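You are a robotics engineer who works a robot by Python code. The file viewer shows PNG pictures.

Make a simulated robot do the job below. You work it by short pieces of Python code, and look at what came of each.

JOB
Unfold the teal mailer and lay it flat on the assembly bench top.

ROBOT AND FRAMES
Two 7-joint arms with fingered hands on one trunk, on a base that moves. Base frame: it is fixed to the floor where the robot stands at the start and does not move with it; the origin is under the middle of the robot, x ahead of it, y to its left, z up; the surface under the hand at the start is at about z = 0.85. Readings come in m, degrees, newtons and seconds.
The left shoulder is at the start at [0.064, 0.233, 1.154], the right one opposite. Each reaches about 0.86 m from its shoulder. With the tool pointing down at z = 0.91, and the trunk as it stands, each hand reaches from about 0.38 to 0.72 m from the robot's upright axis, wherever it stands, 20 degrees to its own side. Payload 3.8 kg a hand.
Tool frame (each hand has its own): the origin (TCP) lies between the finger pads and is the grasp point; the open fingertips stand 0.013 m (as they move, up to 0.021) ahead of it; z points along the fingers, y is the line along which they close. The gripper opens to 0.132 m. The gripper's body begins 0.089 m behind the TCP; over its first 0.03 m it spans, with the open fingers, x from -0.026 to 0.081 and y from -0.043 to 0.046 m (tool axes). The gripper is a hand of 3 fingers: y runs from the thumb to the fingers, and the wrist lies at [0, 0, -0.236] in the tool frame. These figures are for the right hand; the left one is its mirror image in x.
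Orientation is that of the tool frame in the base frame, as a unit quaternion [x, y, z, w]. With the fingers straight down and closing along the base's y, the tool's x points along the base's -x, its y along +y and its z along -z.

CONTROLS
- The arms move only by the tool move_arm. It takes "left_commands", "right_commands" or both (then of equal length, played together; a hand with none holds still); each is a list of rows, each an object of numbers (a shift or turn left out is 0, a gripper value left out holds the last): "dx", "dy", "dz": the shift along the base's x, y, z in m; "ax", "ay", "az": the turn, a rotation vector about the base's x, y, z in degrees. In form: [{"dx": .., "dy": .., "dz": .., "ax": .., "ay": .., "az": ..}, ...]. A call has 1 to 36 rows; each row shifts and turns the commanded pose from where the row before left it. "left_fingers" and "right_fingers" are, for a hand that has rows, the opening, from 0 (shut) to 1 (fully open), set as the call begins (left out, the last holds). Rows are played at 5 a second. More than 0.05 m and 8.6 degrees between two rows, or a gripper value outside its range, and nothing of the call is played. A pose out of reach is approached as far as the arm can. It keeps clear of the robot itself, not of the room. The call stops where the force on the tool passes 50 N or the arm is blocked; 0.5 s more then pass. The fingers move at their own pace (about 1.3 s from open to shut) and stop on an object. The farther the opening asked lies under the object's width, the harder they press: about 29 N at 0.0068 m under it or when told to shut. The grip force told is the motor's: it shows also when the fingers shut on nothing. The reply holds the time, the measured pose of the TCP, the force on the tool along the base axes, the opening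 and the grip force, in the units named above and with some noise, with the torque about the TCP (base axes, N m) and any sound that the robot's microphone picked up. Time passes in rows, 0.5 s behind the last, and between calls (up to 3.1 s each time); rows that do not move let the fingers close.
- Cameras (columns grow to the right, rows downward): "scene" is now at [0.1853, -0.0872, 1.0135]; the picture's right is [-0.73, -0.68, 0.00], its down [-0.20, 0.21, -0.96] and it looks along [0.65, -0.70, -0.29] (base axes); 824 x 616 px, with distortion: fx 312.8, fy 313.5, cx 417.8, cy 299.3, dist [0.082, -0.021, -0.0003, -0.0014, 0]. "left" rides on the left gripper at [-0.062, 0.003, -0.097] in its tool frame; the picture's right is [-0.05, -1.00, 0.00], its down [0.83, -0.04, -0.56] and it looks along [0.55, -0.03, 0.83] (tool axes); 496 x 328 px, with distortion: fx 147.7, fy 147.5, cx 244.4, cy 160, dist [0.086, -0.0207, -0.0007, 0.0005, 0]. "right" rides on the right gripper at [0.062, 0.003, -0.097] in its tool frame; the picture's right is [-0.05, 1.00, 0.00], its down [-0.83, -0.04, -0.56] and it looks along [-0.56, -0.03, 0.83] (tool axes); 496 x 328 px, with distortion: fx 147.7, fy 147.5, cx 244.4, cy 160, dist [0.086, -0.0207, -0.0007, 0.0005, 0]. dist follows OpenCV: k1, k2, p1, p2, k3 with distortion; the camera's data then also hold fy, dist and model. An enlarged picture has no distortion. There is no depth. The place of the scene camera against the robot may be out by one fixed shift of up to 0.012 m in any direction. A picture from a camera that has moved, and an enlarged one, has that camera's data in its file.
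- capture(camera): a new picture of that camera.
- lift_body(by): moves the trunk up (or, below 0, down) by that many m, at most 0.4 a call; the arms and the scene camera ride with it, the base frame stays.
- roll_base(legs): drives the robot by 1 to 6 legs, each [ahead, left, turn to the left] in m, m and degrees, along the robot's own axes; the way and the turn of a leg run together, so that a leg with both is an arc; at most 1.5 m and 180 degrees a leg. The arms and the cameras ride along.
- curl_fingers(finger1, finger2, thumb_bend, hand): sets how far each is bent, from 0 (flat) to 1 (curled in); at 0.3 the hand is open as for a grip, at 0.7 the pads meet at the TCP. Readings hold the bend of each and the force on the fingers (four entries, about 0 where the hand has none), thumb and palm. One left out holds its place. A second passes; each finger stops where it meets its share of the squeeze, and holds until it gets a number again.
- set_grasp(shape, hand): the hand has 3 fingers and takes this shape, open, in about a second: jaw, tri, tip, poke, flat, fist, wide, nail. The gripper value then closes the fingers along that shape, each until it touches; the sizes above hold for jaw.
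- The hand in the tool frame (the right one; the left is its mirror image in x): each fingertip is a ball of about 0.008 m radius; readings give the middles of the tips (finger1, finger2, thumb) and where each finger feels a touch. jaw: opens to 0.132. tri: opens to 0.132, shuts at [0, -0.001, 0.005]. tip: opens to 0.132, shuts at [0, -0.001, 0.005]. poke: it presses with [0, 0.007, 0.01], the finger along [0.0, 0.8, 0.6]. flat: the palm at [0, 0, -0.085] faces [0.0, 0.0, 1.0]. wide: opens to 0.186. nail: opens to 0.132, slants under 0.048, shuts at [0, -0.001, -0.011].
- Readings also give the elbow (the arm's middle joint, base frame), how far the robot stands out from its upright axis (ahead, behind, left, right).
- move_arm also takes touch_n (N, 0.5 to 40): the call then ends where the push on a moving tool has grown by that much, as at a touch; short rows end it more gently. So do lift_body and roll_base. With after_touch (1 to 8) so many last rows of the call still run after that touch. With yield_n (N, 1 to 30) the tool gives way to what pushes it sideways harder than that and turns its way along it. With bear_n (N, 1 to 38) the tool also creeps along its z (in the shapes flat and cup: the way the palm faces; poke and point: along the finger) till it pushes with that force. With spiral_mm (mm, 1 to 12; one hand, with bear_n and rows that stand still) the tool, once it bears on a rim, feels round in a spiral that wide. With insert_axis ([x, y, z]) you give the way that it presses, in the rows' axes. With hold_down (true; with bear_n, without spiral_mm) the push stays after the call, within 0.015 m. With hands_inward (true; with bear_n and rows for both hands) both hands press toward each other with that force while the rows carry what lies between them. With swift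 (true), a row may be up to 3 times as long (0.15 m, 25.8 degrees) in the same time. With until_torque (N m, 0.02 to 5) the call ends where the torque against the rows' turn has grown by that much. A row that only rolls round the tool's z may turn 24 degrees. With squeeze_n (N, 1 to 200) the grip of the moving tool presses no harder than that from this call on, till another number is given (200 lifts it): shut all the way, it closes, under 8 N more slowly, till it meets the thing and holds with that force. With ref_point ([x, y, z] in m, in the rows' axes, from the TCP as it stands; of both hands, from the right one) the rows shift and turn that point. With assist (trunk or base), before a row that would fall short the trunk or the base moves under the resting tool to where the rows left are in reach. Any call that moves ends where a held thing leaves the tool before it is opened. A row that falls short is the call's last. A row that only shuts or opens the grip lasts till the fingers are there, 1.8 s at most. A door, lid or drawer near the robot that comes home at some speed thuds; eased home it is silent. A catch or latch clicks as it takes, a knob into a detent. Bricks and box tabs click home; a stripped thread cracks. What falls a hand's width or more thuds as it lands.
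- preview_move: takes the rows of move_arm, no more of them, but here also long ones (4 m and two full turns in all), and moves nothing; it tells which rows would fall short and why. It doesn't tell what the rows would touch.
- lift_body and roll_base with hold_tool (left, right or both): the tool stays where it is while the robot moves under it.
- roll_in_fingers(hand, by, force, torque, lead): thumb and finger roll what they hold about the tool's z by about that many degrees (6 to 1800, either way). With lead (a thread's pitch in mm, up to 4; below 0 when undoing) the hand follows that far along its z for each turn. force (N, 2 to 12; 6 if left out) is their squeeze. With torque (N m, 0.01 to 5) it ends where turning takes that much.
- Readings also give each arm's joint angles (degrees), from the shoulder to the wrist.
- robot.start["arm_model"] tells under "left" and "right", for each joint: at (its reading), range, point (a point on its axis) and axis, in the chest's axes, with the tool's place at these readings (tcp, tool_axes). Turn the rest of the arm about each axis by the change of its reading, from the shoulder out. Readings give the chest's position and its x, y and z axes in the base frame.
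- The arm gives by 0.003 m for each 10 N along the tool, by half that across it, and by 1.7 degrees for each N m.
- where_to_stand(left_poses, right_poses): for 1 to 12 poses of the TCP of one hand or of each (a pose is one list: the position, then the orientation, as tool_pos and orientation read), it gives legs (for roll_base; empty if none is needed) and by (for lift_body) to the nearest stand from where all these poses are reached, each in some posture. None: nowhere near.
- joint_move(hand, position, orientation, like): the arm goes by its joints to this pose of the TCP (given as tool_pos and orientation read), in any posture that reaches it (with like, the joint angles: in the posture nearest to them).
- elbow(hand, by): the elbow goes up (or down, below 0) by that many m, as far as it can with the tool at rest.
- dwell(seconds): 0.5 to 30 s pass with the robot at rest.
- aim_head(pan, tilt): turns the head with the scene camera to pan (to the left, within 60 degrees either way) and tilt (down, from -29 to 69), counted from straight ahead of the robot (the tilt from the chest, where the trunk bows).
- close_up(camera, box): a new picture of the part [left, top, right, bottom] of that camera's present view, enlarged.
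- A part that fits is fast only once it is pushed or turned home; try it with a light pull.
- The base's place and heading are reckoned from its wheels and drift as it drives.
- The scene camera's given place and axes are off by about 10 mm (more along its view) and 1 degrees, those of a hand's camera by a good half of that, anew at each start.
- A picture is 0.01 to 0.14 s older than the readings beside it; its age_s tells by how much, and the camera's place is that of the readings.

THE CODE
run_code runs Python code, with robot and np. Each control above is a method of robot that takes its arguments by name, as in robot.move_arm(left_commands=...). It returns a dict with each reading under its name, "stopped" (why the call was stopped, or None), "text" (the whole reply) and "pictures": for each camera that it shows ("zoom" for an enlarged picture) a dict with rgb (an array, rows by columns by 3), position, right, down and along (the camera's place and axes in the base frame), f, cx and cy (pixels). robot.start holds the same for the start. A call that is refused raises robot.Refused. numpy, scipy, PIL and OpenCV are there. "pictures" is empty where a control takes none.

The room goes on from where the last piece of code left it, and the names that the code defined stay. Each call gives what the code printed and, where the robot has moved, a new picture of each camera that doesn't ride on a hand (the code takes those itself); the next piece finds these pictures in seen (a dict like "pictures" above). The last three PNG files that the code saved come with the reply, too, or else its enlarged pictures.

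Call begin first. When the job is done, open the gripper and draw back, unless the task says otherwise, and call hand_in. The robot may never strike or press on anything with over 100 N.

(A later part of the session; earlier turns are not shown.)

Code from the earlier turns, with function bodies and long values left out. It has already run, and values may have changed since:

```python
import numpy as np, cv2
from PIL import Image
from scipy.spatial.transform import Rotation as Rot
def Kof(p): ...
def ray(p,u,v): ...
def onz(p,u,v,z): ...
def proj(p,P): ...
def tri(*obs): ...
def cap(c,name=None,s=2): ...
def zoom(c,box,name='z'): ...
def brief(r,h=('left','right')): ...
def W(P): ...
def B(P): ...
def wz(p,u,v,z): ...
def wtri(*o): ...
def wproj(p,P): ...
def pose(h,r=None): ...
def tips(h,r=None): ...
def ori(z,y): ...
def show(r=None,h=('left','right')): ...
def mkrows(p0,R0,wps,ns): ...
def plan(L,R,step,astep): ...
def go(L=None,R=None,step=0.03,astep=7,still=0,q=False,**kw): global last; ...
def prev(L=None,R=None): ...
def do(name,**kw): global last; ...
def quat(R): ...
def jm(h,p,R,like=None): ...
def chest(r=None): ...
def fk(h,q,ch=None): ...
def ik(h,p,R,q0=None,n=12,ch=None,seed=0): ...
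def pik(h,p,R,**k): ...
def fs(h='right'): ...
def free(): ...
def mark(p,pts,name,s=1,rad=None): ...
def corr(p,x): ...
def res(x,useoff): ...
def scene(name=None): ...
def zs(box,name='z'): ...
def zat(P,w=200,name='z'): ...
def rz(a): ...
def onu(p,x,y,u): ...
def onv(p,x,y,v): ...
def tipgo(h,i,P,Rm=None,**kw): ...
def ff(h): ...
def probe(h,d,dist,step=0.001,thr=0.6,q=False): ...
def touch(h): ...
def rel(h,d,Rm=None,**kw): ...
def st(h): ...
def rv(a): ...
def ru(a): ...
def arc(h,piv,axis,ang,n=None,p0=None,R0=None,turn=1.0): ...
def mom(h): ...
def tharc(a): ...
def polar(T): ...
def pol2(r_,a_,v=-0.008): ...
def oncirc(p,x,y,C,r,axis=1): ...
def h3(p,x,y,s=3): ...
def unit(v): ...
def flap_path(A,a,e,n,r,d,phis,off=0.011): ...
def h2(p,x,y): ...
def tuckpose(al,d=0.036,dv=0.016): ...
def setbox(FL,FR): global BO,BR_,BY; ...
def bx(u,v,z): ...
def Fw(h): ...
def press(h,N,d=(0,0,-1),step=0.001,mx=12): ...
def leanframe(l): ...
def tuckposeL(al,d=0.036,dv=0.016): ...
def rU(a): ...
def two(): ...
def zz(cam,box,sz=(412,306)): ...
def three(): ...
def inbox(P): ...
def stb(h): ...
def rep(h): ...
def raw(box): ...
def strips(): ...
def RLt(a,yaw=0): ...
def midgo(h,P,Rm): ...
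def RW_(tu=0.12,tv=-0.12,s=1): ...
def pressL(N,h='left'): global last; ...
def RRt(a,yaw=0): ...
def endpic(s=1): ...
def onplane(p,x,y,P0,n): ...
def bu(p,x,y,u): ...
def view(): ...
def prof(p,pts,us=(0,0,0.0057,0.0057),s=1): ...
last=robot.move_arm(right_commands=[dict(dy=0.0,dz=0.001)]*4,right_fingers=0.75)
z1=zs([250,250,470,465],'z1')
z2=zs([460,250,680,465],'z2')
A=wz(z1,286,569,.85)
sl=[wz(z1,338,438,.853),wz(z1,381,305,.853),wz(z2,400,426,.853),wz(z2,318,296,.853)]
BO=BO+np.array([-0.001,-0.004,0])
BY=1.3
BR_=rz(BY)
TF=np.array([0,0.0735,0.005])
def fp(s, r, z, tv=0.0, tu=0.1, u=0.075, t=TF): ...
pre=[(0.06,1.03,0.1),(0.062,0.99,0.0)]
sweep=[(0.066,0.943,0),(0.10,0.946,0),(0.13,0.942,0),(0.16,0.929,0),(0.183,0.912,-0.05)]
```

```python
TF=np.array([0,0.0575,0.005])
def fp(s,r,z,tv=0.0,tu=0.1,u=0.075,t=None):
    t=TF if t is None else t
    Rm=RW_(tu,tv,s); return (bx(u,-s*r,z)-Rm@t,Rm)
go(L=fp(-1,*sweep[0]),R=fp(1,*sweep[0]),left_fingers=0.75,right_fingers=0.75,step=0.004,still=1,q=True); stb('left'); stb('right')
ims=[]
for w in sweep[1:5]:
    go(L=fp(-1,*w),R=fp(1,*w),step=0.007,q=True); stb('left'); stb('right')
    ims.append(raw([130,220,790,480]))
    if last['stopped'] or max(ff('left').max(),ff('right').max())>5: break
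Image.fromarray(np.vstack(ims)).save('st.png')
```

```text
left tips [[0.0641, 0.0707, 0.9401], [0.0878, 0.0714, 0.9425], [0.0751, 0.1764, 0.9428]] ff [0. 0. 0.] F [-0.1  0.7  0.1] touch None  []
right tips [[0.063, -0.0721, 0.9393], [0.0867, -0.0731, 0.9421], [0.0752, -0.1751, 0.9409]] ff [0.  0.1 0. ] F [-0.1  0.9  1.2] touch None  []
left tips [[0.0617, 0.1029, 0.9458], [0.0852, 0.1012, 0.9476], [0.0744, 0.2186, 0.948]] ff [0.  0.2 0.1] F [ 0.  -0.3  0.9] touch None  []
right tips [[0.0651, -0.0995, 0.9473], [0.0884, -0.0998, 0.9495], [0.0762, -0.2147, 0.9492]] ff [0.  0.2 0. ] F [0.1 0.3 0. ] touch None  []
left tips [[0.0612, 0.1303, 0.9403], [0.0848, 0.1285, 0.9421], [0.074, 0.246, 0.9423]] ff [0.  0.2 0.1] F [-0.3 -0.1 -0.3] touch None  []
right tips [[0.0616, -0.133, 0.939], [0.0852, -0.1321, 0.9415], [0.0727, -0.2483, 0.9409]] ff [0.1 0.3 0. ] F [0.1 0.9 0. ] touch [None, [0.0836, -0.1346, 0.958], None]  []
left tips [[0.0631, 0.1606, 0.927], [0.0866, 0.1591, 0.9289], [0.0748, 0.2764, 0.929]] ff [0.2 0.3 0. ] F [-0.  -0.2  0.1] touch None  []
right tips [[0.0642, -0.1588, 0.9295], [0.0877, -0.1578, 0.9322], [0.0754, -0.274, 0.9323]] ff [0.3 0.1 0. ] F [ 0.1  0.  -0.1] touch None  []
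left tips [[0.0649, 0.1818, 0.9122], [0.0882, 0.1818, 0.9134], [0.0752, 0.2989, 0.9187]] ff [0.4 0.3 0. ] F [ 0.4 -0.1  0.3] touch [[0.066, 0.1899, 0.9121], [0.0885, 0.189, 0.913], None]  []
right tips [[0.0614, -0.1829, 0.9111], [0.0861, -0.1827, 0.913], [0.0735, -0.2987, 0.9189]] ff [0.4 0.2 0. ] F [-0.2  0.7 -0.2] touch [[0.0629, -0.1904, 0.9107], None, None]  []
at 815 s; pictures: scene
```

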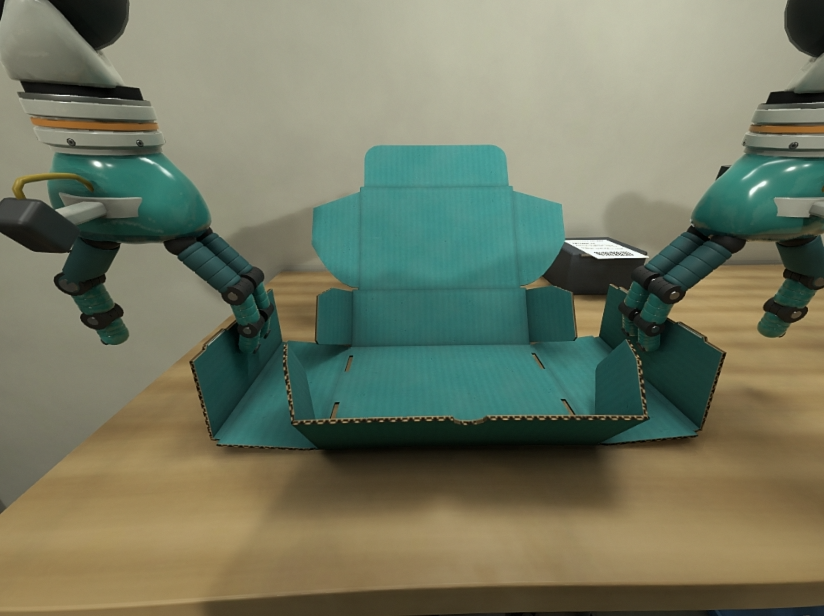

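```python
sw2=sweep[5:]+[(0.251,0.866,-0.12)]
for w in sw2:
    go(L=fp(-1,*w),R=fp(1,*w),step=0.007,q=True); stb('left'); stb('right')
    if last['stopped'] or max(ff('left').max(),ff('right').max())>5: break
z1=zs([90,300,330,480],'z1'); z2=zs([580,300,820,480],'z2')
```

```text
left tips [[0.062, 0.2018, 0.9056], [0.0853, 0.2014, 0.907], [0.0734, 0.3182, 0.9189]] ff [0.6 0.3 0. ] F [-0.4 -1.3  0.7] touch [[0.0629, 0.2077, 0.9027], None, None]  []
right tips [[0.0634, -0.2005, 0.9071], [0.0881, -0.2004, 0.909], [0.0747, -0.3159, 0.9201]] ff [0.6 0.2 0. ] F [ 1.1  0.8 -0.4] touch [[0.0638, -0.2073, 0.9039], [0.0874, -0.208, 0.9065], None]  []
left tips [[0.0632, 0.2153, 0.9043], [0.0873, 0.2153, 0.9071], [0.074, 0.3312, 0.918]] ff [0.7 0.1 0. ] F [-0.8 -1.  -0.2] touch [[0.064, 0.2209, 0.9005], None, None]  []
right tips [[0.0631, -0.2153, 0.9022], [0.0878, -0.2165, 0.9045], [0.0744, -0.3306, 0.916]] ff [0.6 0.  0. ] F [ 0.2  1.7 -0.1] touch [[0.0642, -0.2213, 0.8988], None, None]  []
left tips [[0.0632, 0.2292, 0.8941], [0.0873, 0.2292, 0.8969], [0.074, 0.3451, 0.9078]] ff [0.8 0.  0. ] F [-0.3 -0.6 -0.1] touch [[0.0642, 0.2347, 0.8892], None, None]  []
right tips [[0.0615, -0.2296, 0.8951], [0.0855, -0.23, 0.8979], [0.0717, -0.3442, 0.9082]] ff [0.8 0.  0.1] F [0.4 0.8 0.8] touch [[0.0614, -0.2337, 0.8905], None, None]  []
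left tips [[0.0624, 0.2383, 0.8853], [0.0859, 0.2395, 0.8886], [0.0726, 0.3555, 0.8995]] ff [0.7 0.  0. ] F [-0.2 -0.3  0.8] touch [[0.0635, 0.2424, 0.8802], None, None]  []
right tips [[0.0637, -0.2401, 0.8861], [0.0873, -0.2403, 0.8897], [0.0739, -0.3545, 0.9009]] ff [0.8 0.  0.1] F [-0.8  0.3  0.6] touch [[0.0641, -0.2426, 0.8799], None, None]  []
left tips [[0.0642, 0.2477, 0.8746], [0.0877, 0.2474, 0.8771], [0.0744, 0.3633, 0.888]] ff [0.7 0.1 0.1] F [-0.5  0.1  0.9] touch [[0.0615, 0.2437, 0.8639], None, None]  []
right tips [[0.0631, -0.2484, 0.8726], [0.087, -0.2488, 0.8761], [0.0736, -0.3629, 0.8871]] ff [0.8 0.  0. ] F [-0.2  1.   1. ] touch [[0.0593, -0.2454, 0.8639], None, None]  []
left tips [[0.0634, 0.2518, 0.8647], [0.0868, 0.2512, 0.8662], [0.0735, 0.367, 0.8787]] ff [0.6 0.1 0. ] F [0.5 0.4 1.4] touch [[0.0598, 0.2484, 0.8547], None, None]  []
right tips [[0.064, -0.2504, 0.8674], [0.0874, -0.2511, 0.8693], [0.0742, -0.3651, 0.8821]] ff [0.8 0.  0. ] F [0.1 0.9 1.1] touch [[0.0604, -0.2474, 0.8573], None, None]  []
at 821 s; pictures: scene, z1.png, z2.png
```

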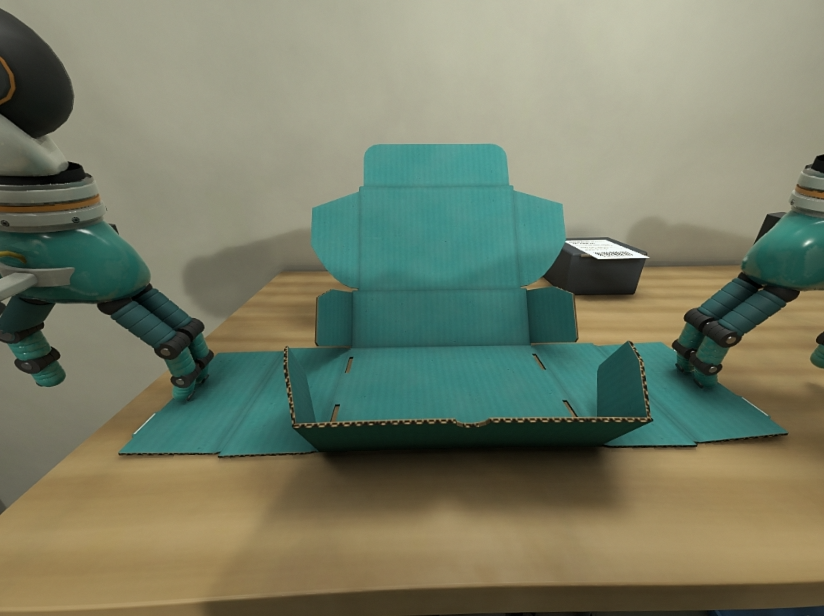

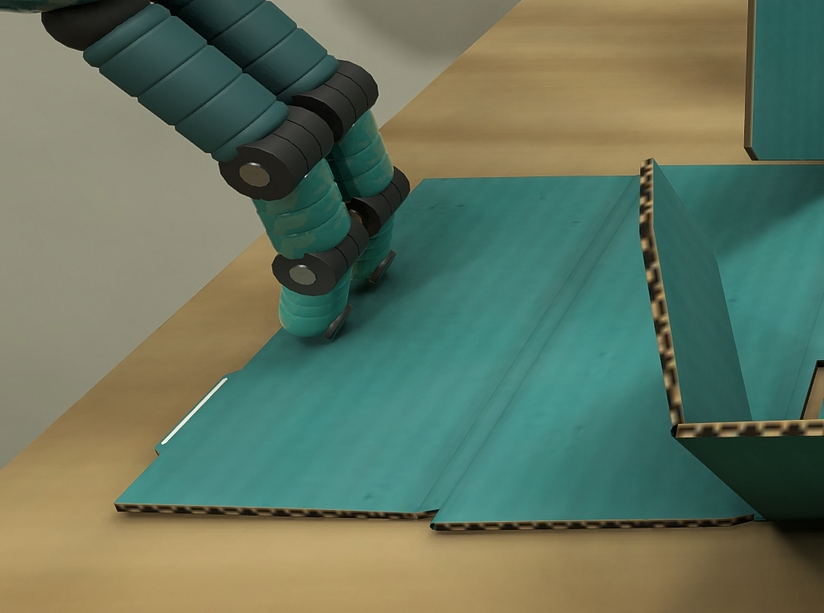

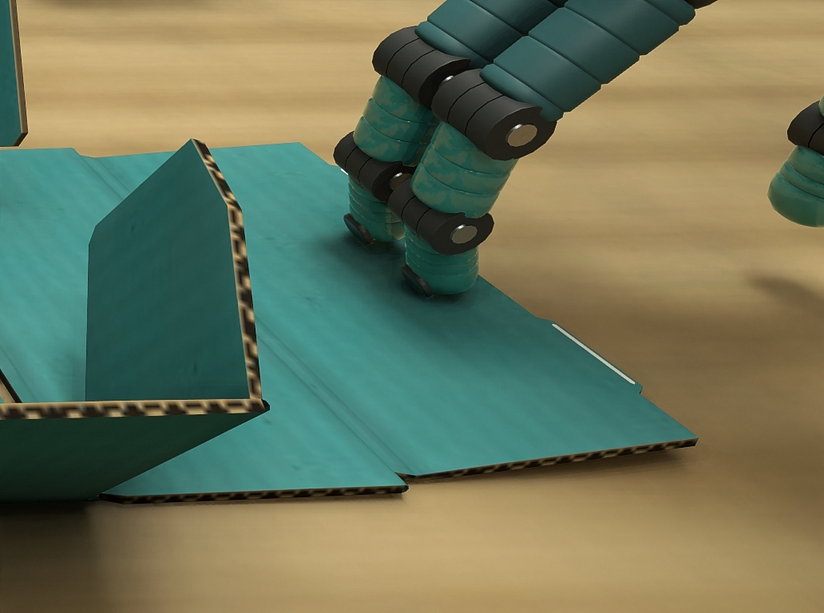

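```python
rel('left',[0,0,-0.008],touch_n=3,q=True); stb('left')
rel('right',[0,0,-0.010],touch_n=3,q=True); stb('right')
do('dwell',seconds=4); stb('left'); stb('right')
up=[(0.245,0.88,-0.1),(0.225,0.92,-0.05),(0.20,0.97,0),(0.2,1.0,0)]
go(L=[fp(-1,*w) for w in up],R=[fp(1,*w) for w in up],step=0.015,still=2,q=True)
z1=zs([90,300,330,480],'z1'); z2=zs([580,300,820,480],'z2')
```

```text
left tips [[0.0612, 0.251, 0.8629], [0.0854, 0.2505, 0.8651], [0.0719, 0.3663, 0.8773]] ff [0.7 0.  0.1] F [-0.2  0.   0.6] touch [[0.0587, 0.248, 0.8532], None, None] stopped in row 1 (left hand): the force on the tool changed by as much as was asked; the commanded pose now lies on the row's line, as far along as the tool got []
right tips [[0.0621, -0.2521, 0.8623], [0.0862, -0.252, 0.8662], [0.073, -0.3661, 0.8787]] ff [1.9 0.  0. ] F [-0.   0.5  2.1] touch [[0.0593, -0.2488, 0.8537], None, None] stopped in row 1 (right hand): the force on the tool changed by as much as was asked; the commanded pose now lies on the row's line, as far along as the tool got []
left tips [[0.0614, 0.2509, 0.8631], [0.0856, 0.2504, 0.8653], [0.072, 0.3662, 0.8778]] ff [0.5 0.  0.1] F [-0.1  0.3  0.6] touch [[0.0585, 0.2486, 0.8531], None, None]  []
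right tips [[0.0625, -0.2519, 0.862], [0.0867, -0.2519, 0.8659], [0.0734, -0.3658, 0.8789]] ff [1.2 0.  0.1] F [ 0.  -0.1  0.8] touch [[0.0599, -0.2484, 0.8525], None, None]  []
at 830 s; pictures: scene, z1.png, z2.png
```

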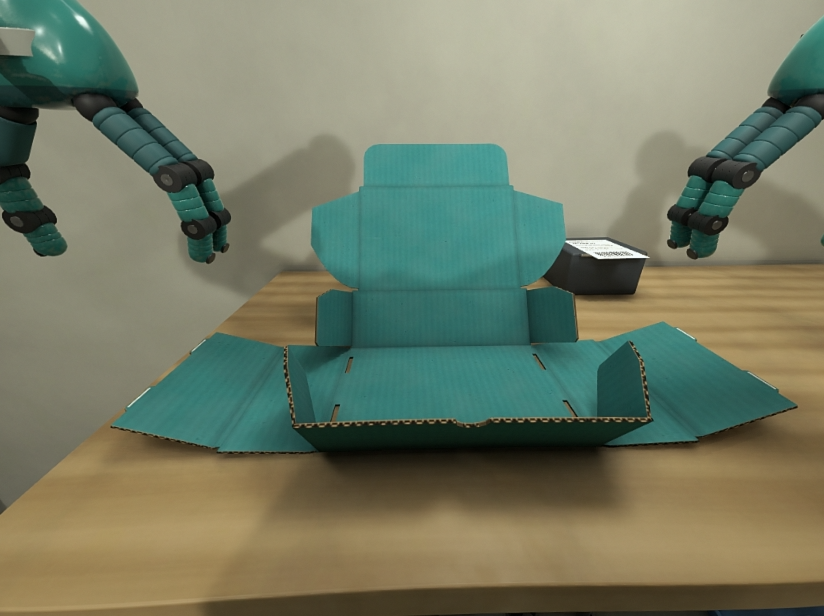

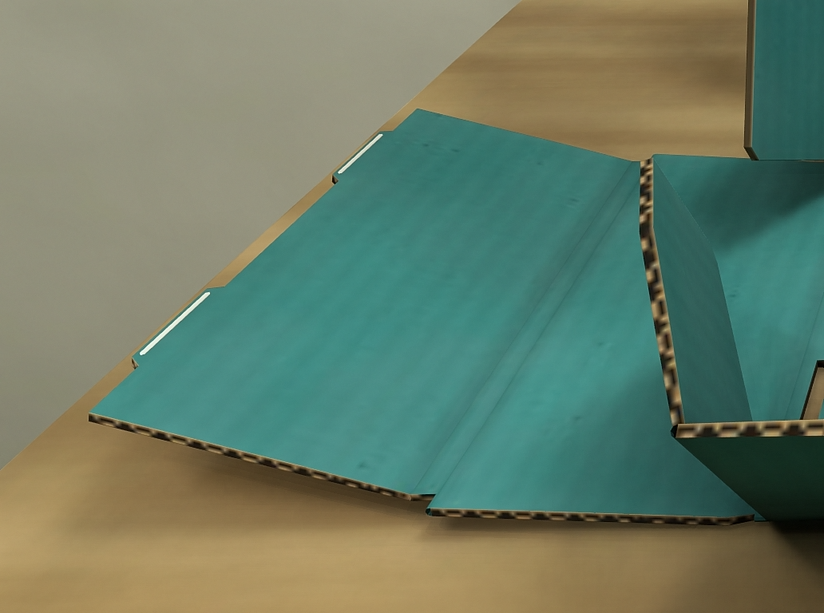

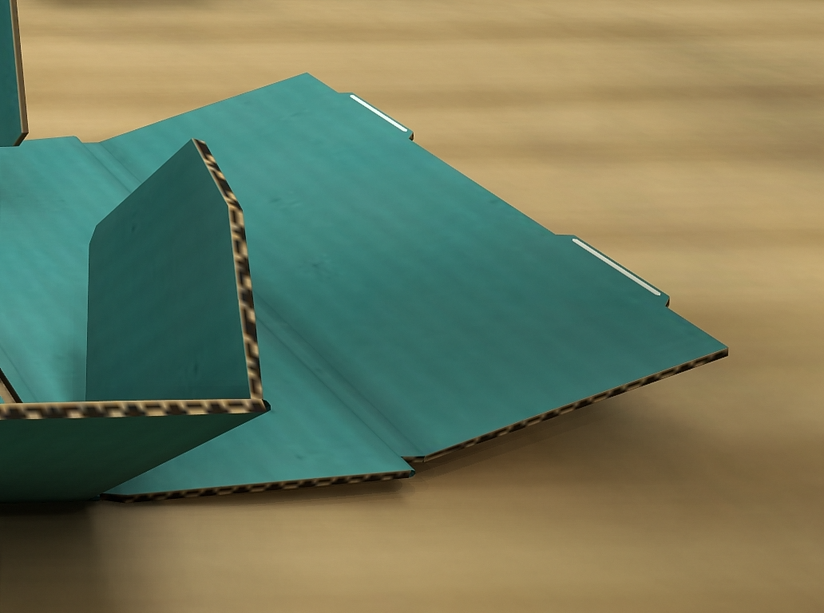

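```python
us=(0,0,0.0057,0.0057,0.0057)
prof(z1,[(735,521),(429,513),(434,497),(415,497),(90,418)],us)
prof(z2,[(120,499),(412,474),(402,459),(422,459),(728,353)],us,s=-1)
```

```text
[[0.1185, 0.8486], [0.1881, 0.8536], [0.1903, 0.8522], [0.1947, 0.8524], [0.2598, 0.8792]] ang [  4. -32.   3.  22.] len [0.0698, 0.0026, 0.0044, 0.0704]
[[-0.1235, 0.8491], [-0.1926, 0.855], [-0.1953, 0.8537], [-0.2003, 0.8535], [-0.2617, 0.8851]] ang [  5. -26.  -2.  27.] len [0.0694, 0.003, 0.005, 0.0691]
at 830 s; pictures: none, as the robot has not moved
```

```python
dn=[(0.235,0.92,-0.1),(0.25,0.88,-0.12),(0.252,0.8655,-0.12)]
go(L=[fp(-1,*w) for w in dn],R=[fp(1,*w) for w in dn],step=0.012,still=1,q=True); stb('left'); stb('right')
for k in range(4):
    do('dwell',seconds=7.5); print(ff('left'),ff('right'),tips('left')[0,2].round(4),tips('right')[0,2].round(4))
go(L=[fp(-1,*w) for w in up],R=[fp(1,*w) for w in up],step=0.015,still=2,q=True)
z1=zs([90,300,330,480],'z1'); z2=zs([580,300,820,480],'z2')
```

```text
left tips [[0.0636, 0.252, 0.8646], [0.0871, 0.2528, 0.8675], [0.0735, 0.3686, 0.8797]] ff [0.2 0.  0.1] F [-0.7 -0.4  0.1] touch None  []
right tips [[0.0639, -0.2514, 0.8639], [0.0882, -0.252, 0.8665], [0.0747, -0.3659, 0.8797]] ff [0.6 0.  0. ] F [-0.5 -0.6  1.1] touch [[0.0617, -0.2485, 0.8538], None, None]  []
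[0.3 0.  0. ] [0.5 0.  0. ] 0.8648 0.8638
[0.4 0.  0.1] [0.5 0.1 0. ] 0.8648 0.8626
[0.4 0.  0. ] [0.4 0.1 0. ] 0.8651 0.8638
[0.3 0.  0. ] [0.3 0.1 0. ] 0.8651 0.8636
at 866 s; pictures: scene, z1.png, z2.png
```

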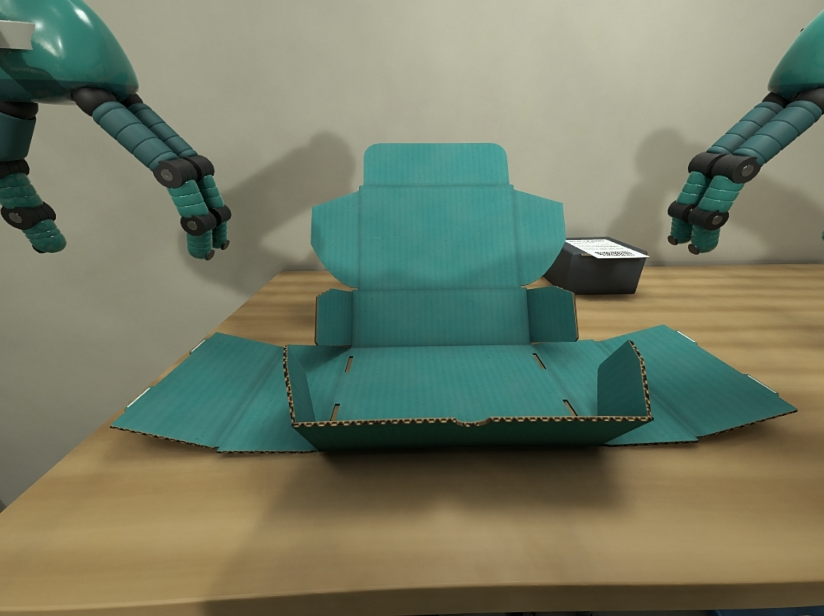

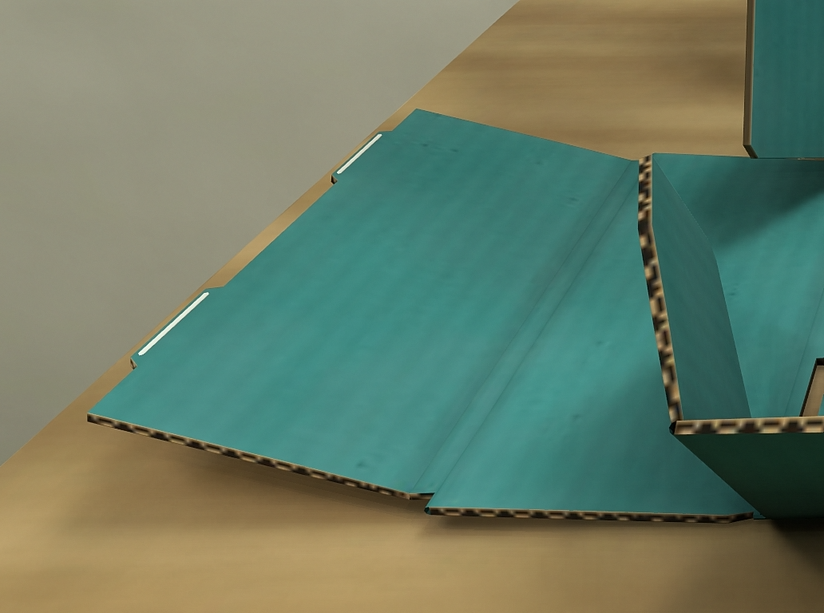

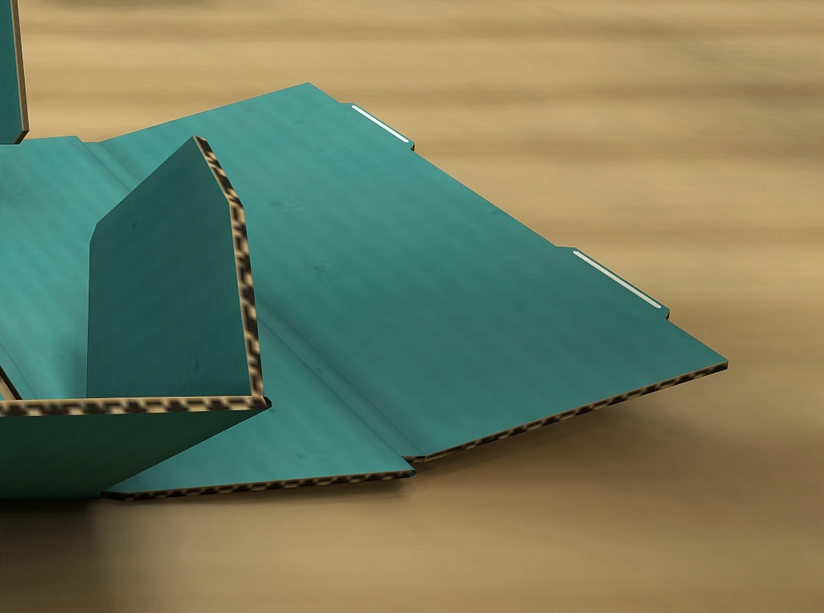

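```python
def RB_(s,rho,yaw=25,pitch=30):
    # s=+1 right side/hand, -1 left
    pt=np.radians(pitch)
    R0=ori([np.cos(pt),0,-np.sin(pt)],[0,-s,0])
    return BR_@Rot.from_euler('x',-s*rho,degrees=True).as_matrix()@rz(s*yaw)@R0
def tipsT(s,o): 
    y=0.008+0.066*o; return np.array([[s*0.012,y,0.005],[-s*0.012,y,0.005],[0,-y-0.001,0.004]])
def thp(s,r,z,rho,u=0.011,o=0.35,**k):
    Rm=RB_(s,rho,**k); return (bx(u,-s*r,z)-Rm@tipsT(s,o)[2],Rm)
for rho in (50,40,20,10,5):
    p,Rm=thp(-1,0.198,0.863,rho); print(rho,inbox(p+tipsT(-1,.35)@Rm.T).tolist(),'wrist',inbox(p-0.236*Rm[:,2]),'palm',inbox(p-0.11*Rm[:,2]))
pathL=[thp(-1,0.29,0.95,50),thp(-1,0.29,0.863,50),thp(-1,0.198,0.863,50),thp(-1,0.198,0.863,10)]
prev(pathL,None)
pathR=[thp(1,0.29,0.95,50),thp(1,0.29,0.863,50),thp(1,0.198,0.863,50),thp(1,0.198,0.863,10)]
prev(None,pathR)
```

```text
50 [[0.0439, 0.2254, 0.911], [0.0331, 0.2446, 0.9015], [0.011, 0.198, 0.863]] wrist [[-0.1638  0.1812  1.0297]] palm [[-0.0649  0.1999  0.9539]]
40 [[0.0439, 0.2333, 0.9055], [0.0331, 0.2505, 0.8929], [0.011, 0.198, 0.863]] wrist [[-0.1638  0.2104  1.0301]] palm [[-0.0649  0.2156  0.9522]]
20 [[0.0439, 0.2457, 0.8909], [0.0331, 0.2576, 0.8731], [0.011, 0.198, 0.863]] wrist [[-0.1638  0.2668  1.0158]] palm [[-0.0649  0.2451  0.9408]]
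10 [[0.0439, 0.2498, 0.8822], [0.0331, 0.2584, 0.8626], [0.011, 0.198, 0.863]] wrist [[-0.1638  0.2923  1.0015]] palm [[-0.0649  0.2578  0.9314]]
5 [[0.0439, 0.2513, 0.8776], [0.0331, 0.2582, 0.8573], [0.011, 0.198, 0.863]] wrist [[-0.1638  0.304   0.9927]] palm [[-0.0649  0.2636  0.926 ]]
left hand would fall short: row 8, 9, 10 (row 8: joint 4 at its end (1 is at the shoulder); short by 0.01 m and 16.0 degrees; another posture of the arm reaches the last pose; with assist the robot looks for a place from which the rows are in reach)
left fingertips at the last pose, as now bent (base frame): [[0.468, -0.222, 0.885], [0.462, -0.21, 0.866], [0.379, -0.292, 0.858]]
right hand would fall short: row 9 (row 9: joint 4 at its end (1 is at the shoulder); short by 0.003 m and 4.0 degrees; another posture of the arm reaches the last pose; with assist the robot looks for a place from which the rows are in reach)
right fingertips at the last pose, as now bent (base frame): [[0.256, -0.725, 0.886], [0.242, -0.729, 0.867], [0.244, -0.613, 0.859]]
at 866 s; pictures: scene
```

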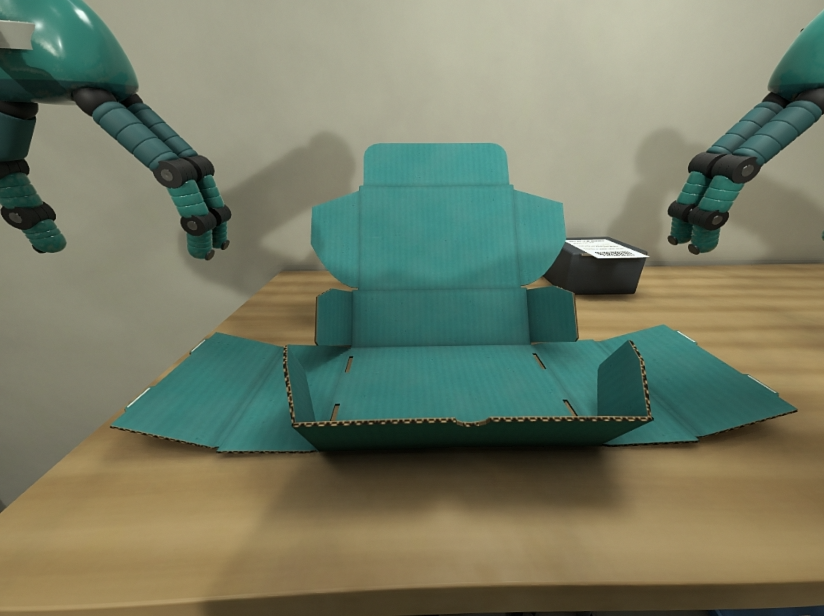

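```python
do('roll_base',legs=[[-0.09,0,0]]); print(last['stopped'])
S=scene('s0')
z1=zs([150,260,400,446],'z1'); z2=zs([470,260,720,446],'z2')
```

```text
None
at 868 s; pictures: scene, s0.png, z1.png, z2.png
```

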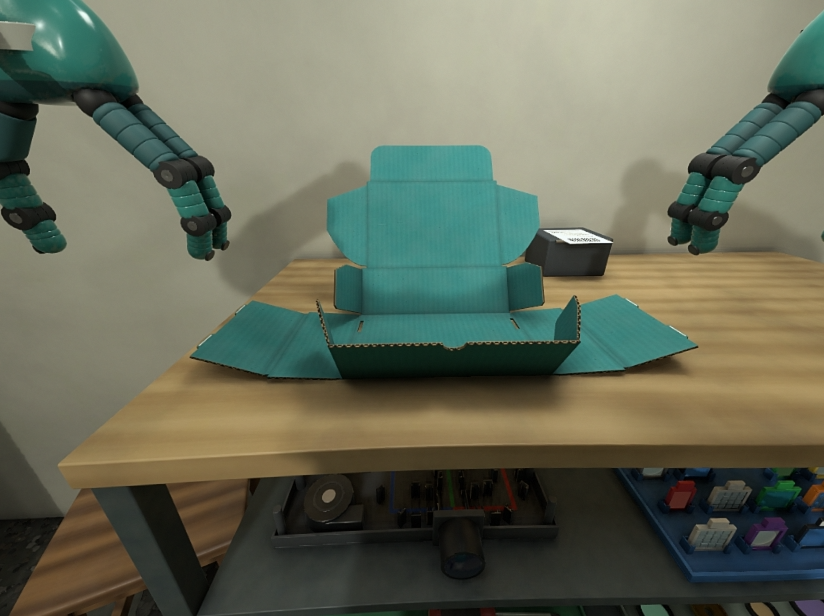

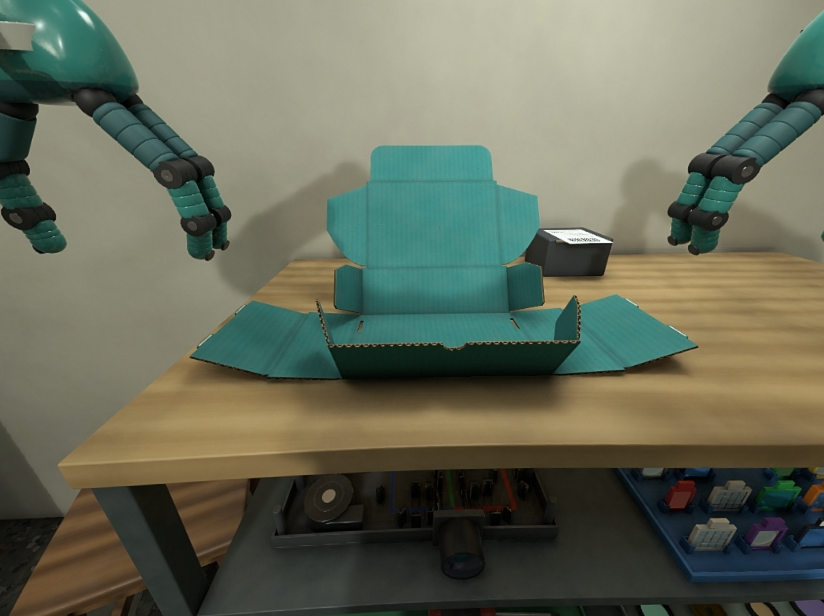

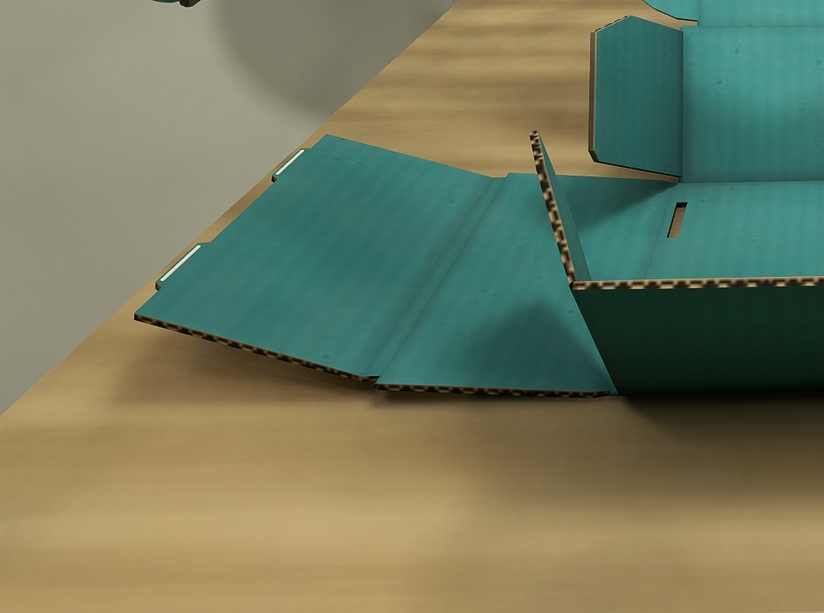

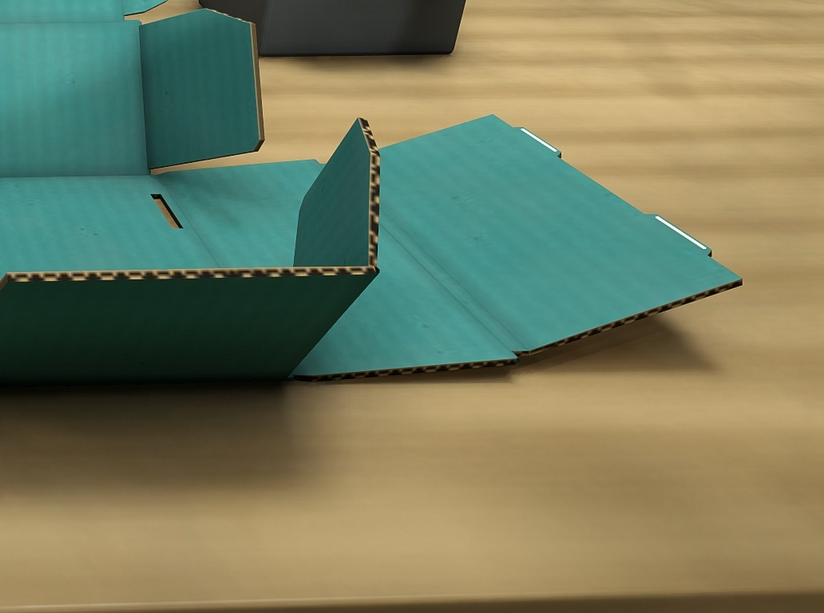

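```python
FL=wz(z1,610,397,.85);FR=wz(z2,295,380,.85); print(inbox(FL),inbox(FR), inbox(wz(z1,681,182,.853)),inbox(wz(z2,150,175,.853)))
prof(z1,[(596,395),(376,387),(364,379),(136,318)],(0,0,0.0057,0.0057))
prof(z2,[(308,378),(517,362),(526,354),(742,284)],(0,0,0.0057,0.0057),s=-1)
pathL=[thp(-1,0.29,0.95,60),thp(-1,0.29,0.863,70),thp(-1,0.198,0.863,70),thp(-1,0.198,0.863,10)]
prev(pathL,None)
for rho in (70,60):
    p,Rm=thp(-1,0.198,0.863,rho); print(rho,inbox(p+tipsT(-1,.35)@Rm.T).tolist(),'wrist',inbox(p-0.236*Rm[:,2]),'palm',inbox(p-0.11*Rm[:,2]),'cam',inbox(p+Rm@np.array([-0.07,0,-0.097])))
hold=[(bx(0.04,-0.06,1.0),RW_(0.25,0.35)),(bx(0.05,-0.01,0.875),RW_(0.25,0.35))]
prev(None,hold)
```

```text
[[-0.0021  0.1134  0.85  ]] [[-0.0006 -0.1172  0.85  ]] [[0.1418 0.1094 0.853 ]] [[ 0.1418 -0.1115  0.853 ]]
[[0.1184, 0.8493], [0.1874, 0.8542], [0.1937, 0.8531], [0.259, 0.8781]] ang [  4. -10.  21.] len [0.0692, 0.0064, 0.0699]
[[-0.1217, 0.8503], [-0.1902, 0.855], [-0.1972, 0.8538], [-0.2615, 0.88]] ang [  4. -10.  22.] len [0.0687, 0.0071, 0.0694]
every row is in reach
left fingertips at the last pose, as now bent (base frame): [[0.469, -0.223, 0.886], [0.462, -0.211, 0.866], [0.379, -0.292, 0.858]]
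70 [[0.0439, 0.2073, 0.9175], [0.0331, 0.2286, 0.9151], [0.011, 0.198, 0.863]] wrist [[-0.1638  0.1252  1.0139]] palm [[-0.0649  0.1687  0.949 ]] cam [[-0.023   0.1111  0.9492]]
60 [[0.0439, 0.2166, 0.915], [0.0331, 0.2372, 0.909], [0.011, 0.198, 0.863]] wrist [[-0.1638  0.1525  1.0243]] palm [[-0.0649  0.184   0.9528]] cam [[-0.023   0.1274  0.963 ]]
every row is in reach
right fingertips at the last pose, as now bent (base frame): [[0.363, -0.424, 0.885], [0.384, -0.433, 0.891], [0.339, -0.533, 0.853]]
at 868 s; pictures: scene
```

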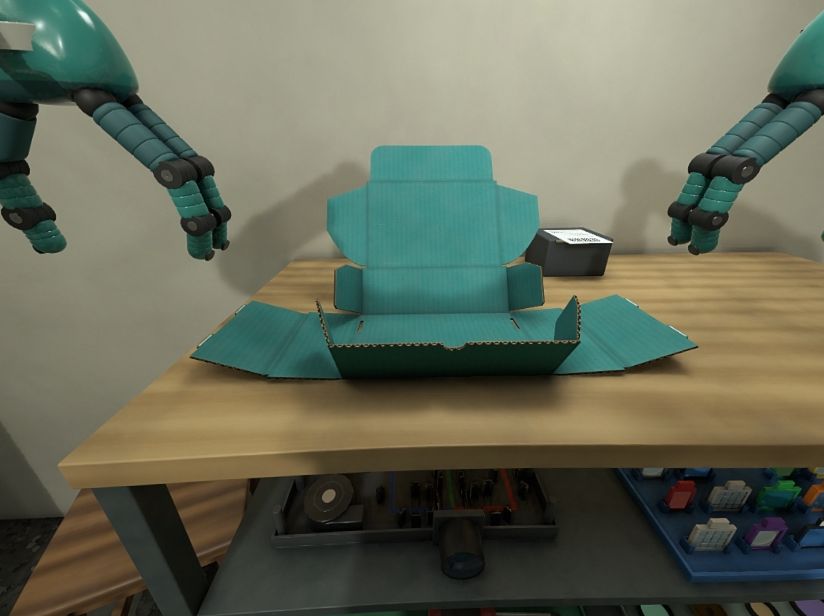

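```python
BO=BO+np.array([-0.001,-0.0015,0])
hold=[(bx(0.04,-0.06,1.0),RW_(0.25,0.35)),(bx(0.05,-0.01,0.878),RW_(0.25,0.35))]
go(R=hold[:1],L=thp(-1,0.29,0.95,50,o=0.6),right_fingers=0.06,left_fingers=0.6,q=True)
go(R=hold[1:],q=True,touch_n=3); 
if not last['stopped']: rel('right',[0,0,-0.015],touch_n=3,q=True)
pressL(7,'right'); stb('right')
go(L=thp(-1,0.285,0.864,55,o=0.6),q=True,touch_n=3,still=1); stb('left')
go(L=thp(-1,0.235,0.864,55,o=0.6),q=True,touch_n=3); stb('left')
z1=zs([130,230,400,431],'z1')
```

```text
press [-0.4 -0.7  4.7] [0.  0.  4.1]
right tips [[0.0398, 0.003, 0.868], [0.0636, 0.0026, 0.8731], [0.0526, -0.0221, 0.8643]] ff [0.  0.  4.1] F [-0.4 -0.7  4.7] touch [None, None, [0.0501, -0.0191, 0.8532]]  []
left tips [[0.0592, 0.3259, 0.9388], [0.0484, 0.3454, 0.9305], [0.0127, 0.2873, 0.8641]] ff [0.1 0.  0.1] F [-0.1  0.5  0.3] touch None  []
left tips [[0.0568, 0.2717, 0.9406], [0.046, 0.2912, 0.9321], [0.0101, 0.2325, 0.8664]] ff [0.  0.2 0.1] F [ 0.4 -0.1  0.6] touch None  []
at 888 s; pictures: scene, z1.png
```

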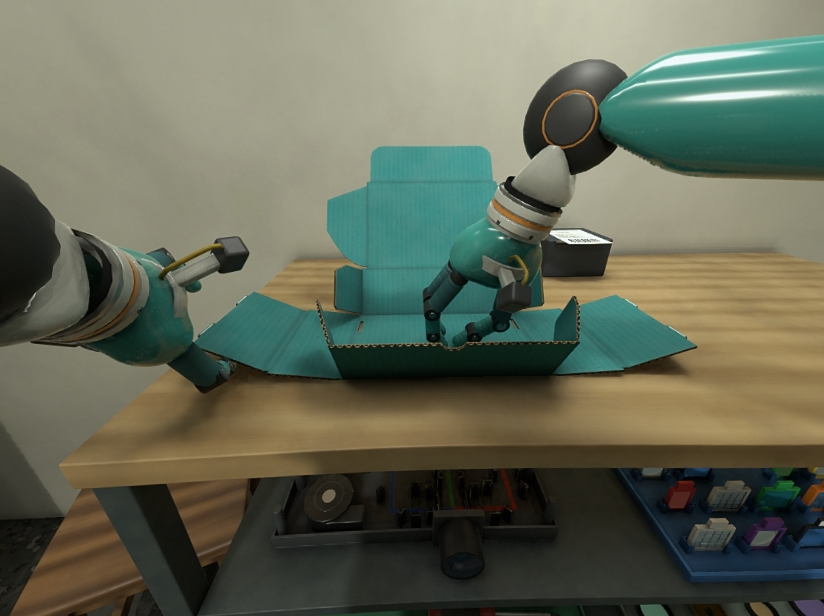

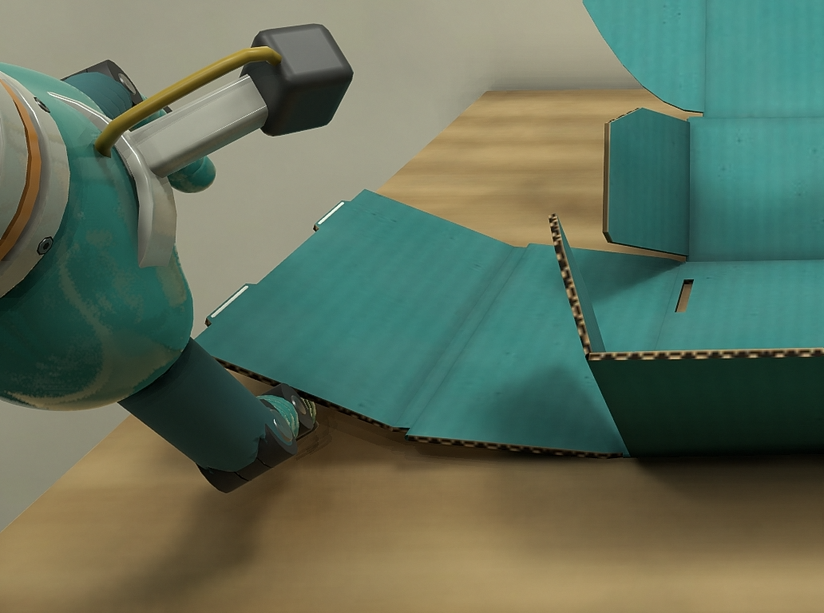

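```python
go(L=thp(-1,0.201,0.864,55,o=0.6,u=0.014),q=True,step=0.008,still=1); rep('left')
pl=cap('left','l0',2)
go(L=thp(-1,0.201,0.864,55,o=0.45,u=0.014),q=True,left_fingers=0.45,step=0.003,still=1); rep('left')
go(L=thp(-1,0.201,0.864,48,o=0.35,u=0.014),q=True,left_fingers=0.35,step=0.003,still=1); rep('left')
go(L=thp(-1,0.201,0.864,30,o=0.35,u=0.014),q=True,astep=3,still=1); rep('left')
z1=zs([130,230,400,431],'z1'); pl=cap('left','l1',2)
```

```text
left tips [[0.0614, 0.2442, 0.9372], [0.0505, 0.2637, 0.9287], [0.0147, 0.205, 0.863]] ff [0.  0.  0.9] F [-0.1  0.9  0.5] touch [None, None, [0.0054, 0.1961, 0.8765]]  []
   bend [0.46, 0.46, 0.47] rel touch [None, None, [-9.2, -8.9, 13.5]]
left tips [[0.0463, 0.2288, 0.9211], [0.0364, 0.2485, 0.9138], [0.0162, 0.2101, 0.8756]] ff [4.9 3.9 1.7] F [-1.6  0.9  0.9] touch [[0.0511, 0.2351, 0.913], [0.0363, 0.244, 0.9157], [0.0, 0.1973, 0.886]]  []
   bend [0.58, 0.57, 0.57] rel touch [[4.8, 6.3, -8.1], [-0.1, -4.6, 1.9], [-16.1, -12.9, 10.4]]
left tips [[0.0453, 0.2237, 0.9053], [0.0341, 0.243, 0.8943], [0.02, 0.2056, 0.8695]] ff [3.3 2.5 1.7] F [-1.   1.6  1.2] touch [[0.0498, 0.2292, 0.8969], [0.0345, 0.2364, 0.8947], [-0.0009, 0.1937, 0.8835]]  []
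   bend [0.61, 0.61, 0.62] rel touch [[4.5, 5.5, -8.4], [0.4, -6.6, 0.4], [-20.9, -11.9, 14.0]]
left tips [[0.0456, 0.2361, 0.8963], [0.0345, 0.2511, 0.8801], [0.0198, 0.2059, 0.866]] ff [3.1 0.  4.8] F [ 0.1 -2.1 -0.1] touch [[0.05, 0.238, 0.8864], None, [0.0006, 0.1992, 0.8821]]  []
   bend [0.61, 0.61, 0.61] rel touch [[4.3, 1.9, -9.9], None, [-19.2, -6.7, 16.1]]
at 894 s; pictures: scene, l0.png, z1.png, l1.png
```

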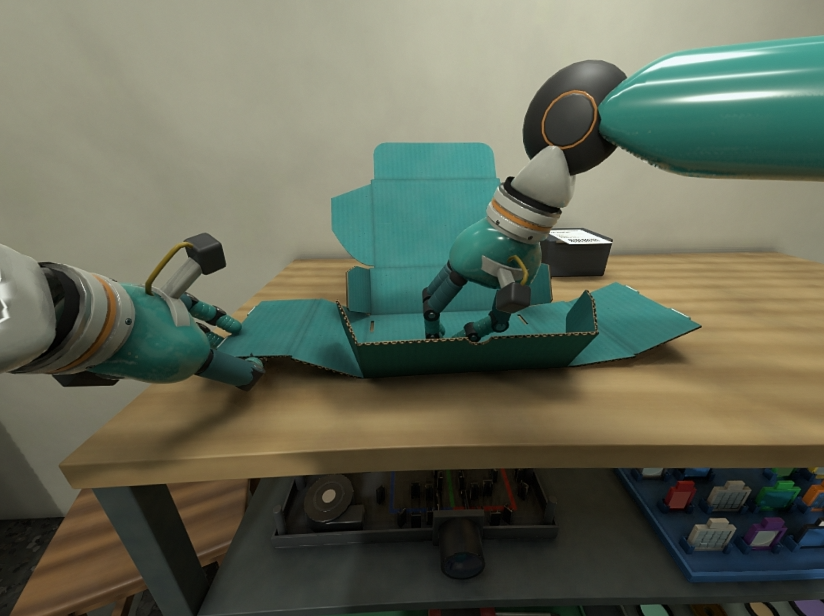

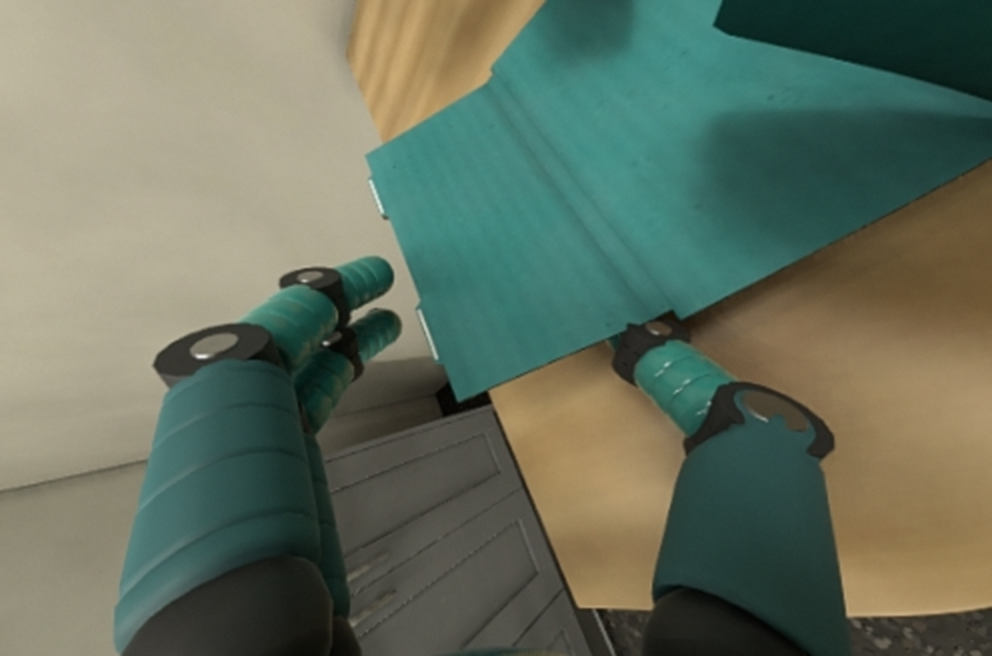

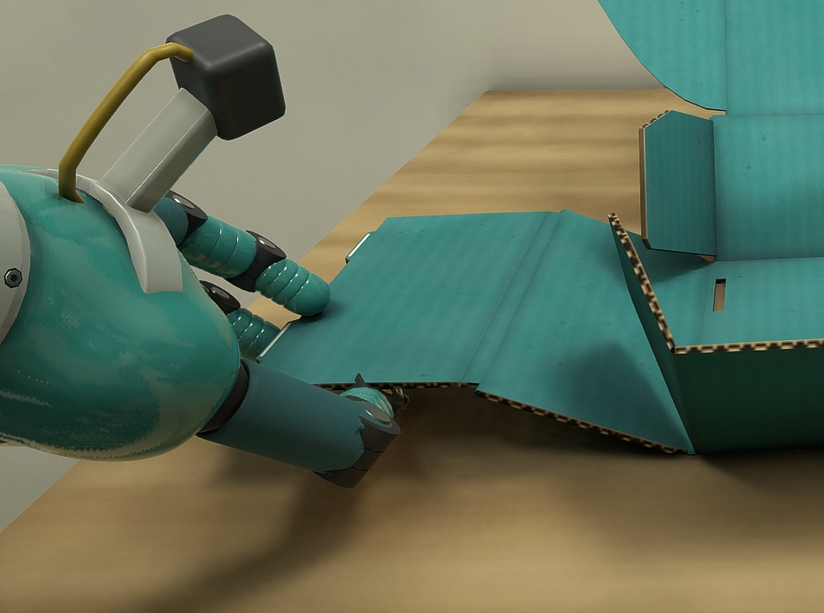

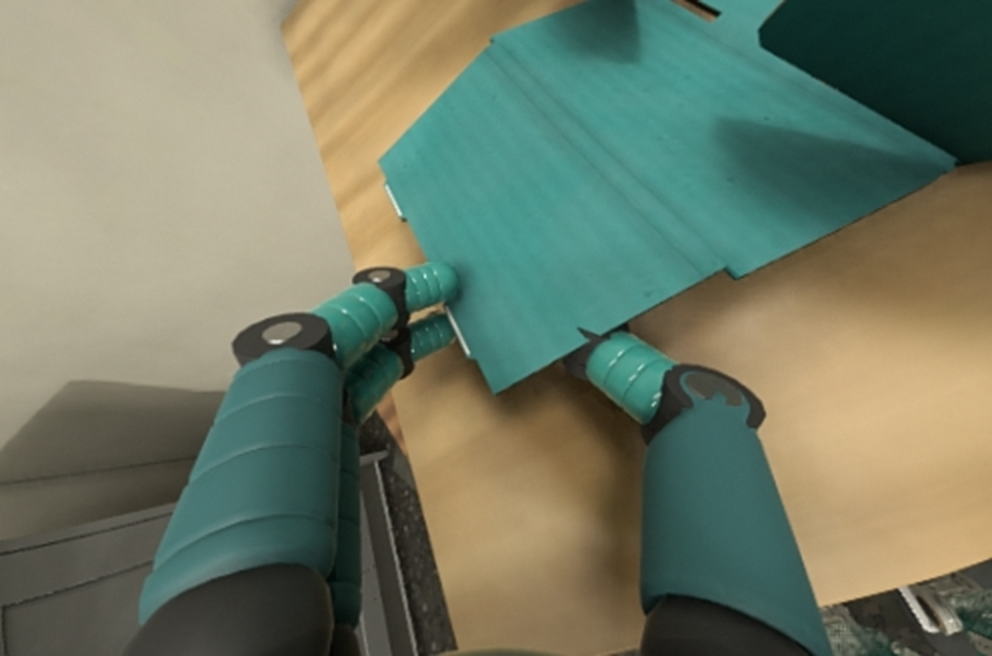

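```python
print(inbox(wz(z1,693,454,.85)))
prof(z1,[(680,451),(478,393),(462,386),(315,386)],(0,0,0.0057,0.0057))
p,R=pose('left')
go(L=(p-BR_[:,0]*0.008+np.array([0,0,0.004]),BR_@Rot.from_euler('x',12,degrees=True).as_matrix()@BR_.T@R),q=True,astep=3); rep('left')
go(L=(pose('left')[0]-BR_[:,0]*0.05+BR_[:,1]*0.03,None),q=True,step=0.01,left_fingers=0.5); rep('left')
go(L=(pose('left')[0]+np.array([0,0.06,0.06]),None),q=True); rep('left')
z1=zs([150,260,400,446],'z1'); z2=zs([480,260,730,446],'z2')
```

```text
[[0.0008 0.0909 0.85  ]]
[[0.0951, 0.8521], [0.1607, 0.8779], [0.1681, 0.8769], [0.2173, 0.878]] ang [21. -8.  1.] len [0.0705, 0.0075, 0.0492]
left tips [[0.0359, 0.2319, 0.9018], [0.0254, 0.2503, 0.8891], [0.0097, 0.2102, 0.8679]] ff [0.5 0.3 0.4] F [-0.3  0.4  0. ] touch [[0.0398, 0.2349, 0.8925], [0.0256, 0.2423, 0.8912], [-0.0029, 0.2015, 0.8821]]  []
   bend [0.61, 0.6, 0.61] rel touch [[3.9, 3.0, -9.3], [0.2, -8.0, 2.1], [-12.5, -8.6, 14.2]]
left tips [[-0.0062, 0.2741, 0.9161], [-0.0169, 0.2923, 0.9047], [-0.0476, 0.2264, 0.8616]] ff [0. 0. 7.] F [ 0.9 -1.   7. ] touch [None, None, [-0.0442, 0.228, 0.8518]]  []
   bend [0.5, 0.5, 0.5] rel touch [None, None, [3.5, 1.6, -9.8]]
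left tips [[-0.0059, 0.3332, 0.9713], [-0.0166, 0.3514, 0.9602], [-0.0481, 0.2854, 0.9164]] ff [0.1 0.  0.1] F [0.  0.2 0. ] touch None  []
   bend [0.5, 0.5, 0.5] rel touch None
at 898 s; pictures: scene, z1.png, z2.png
```

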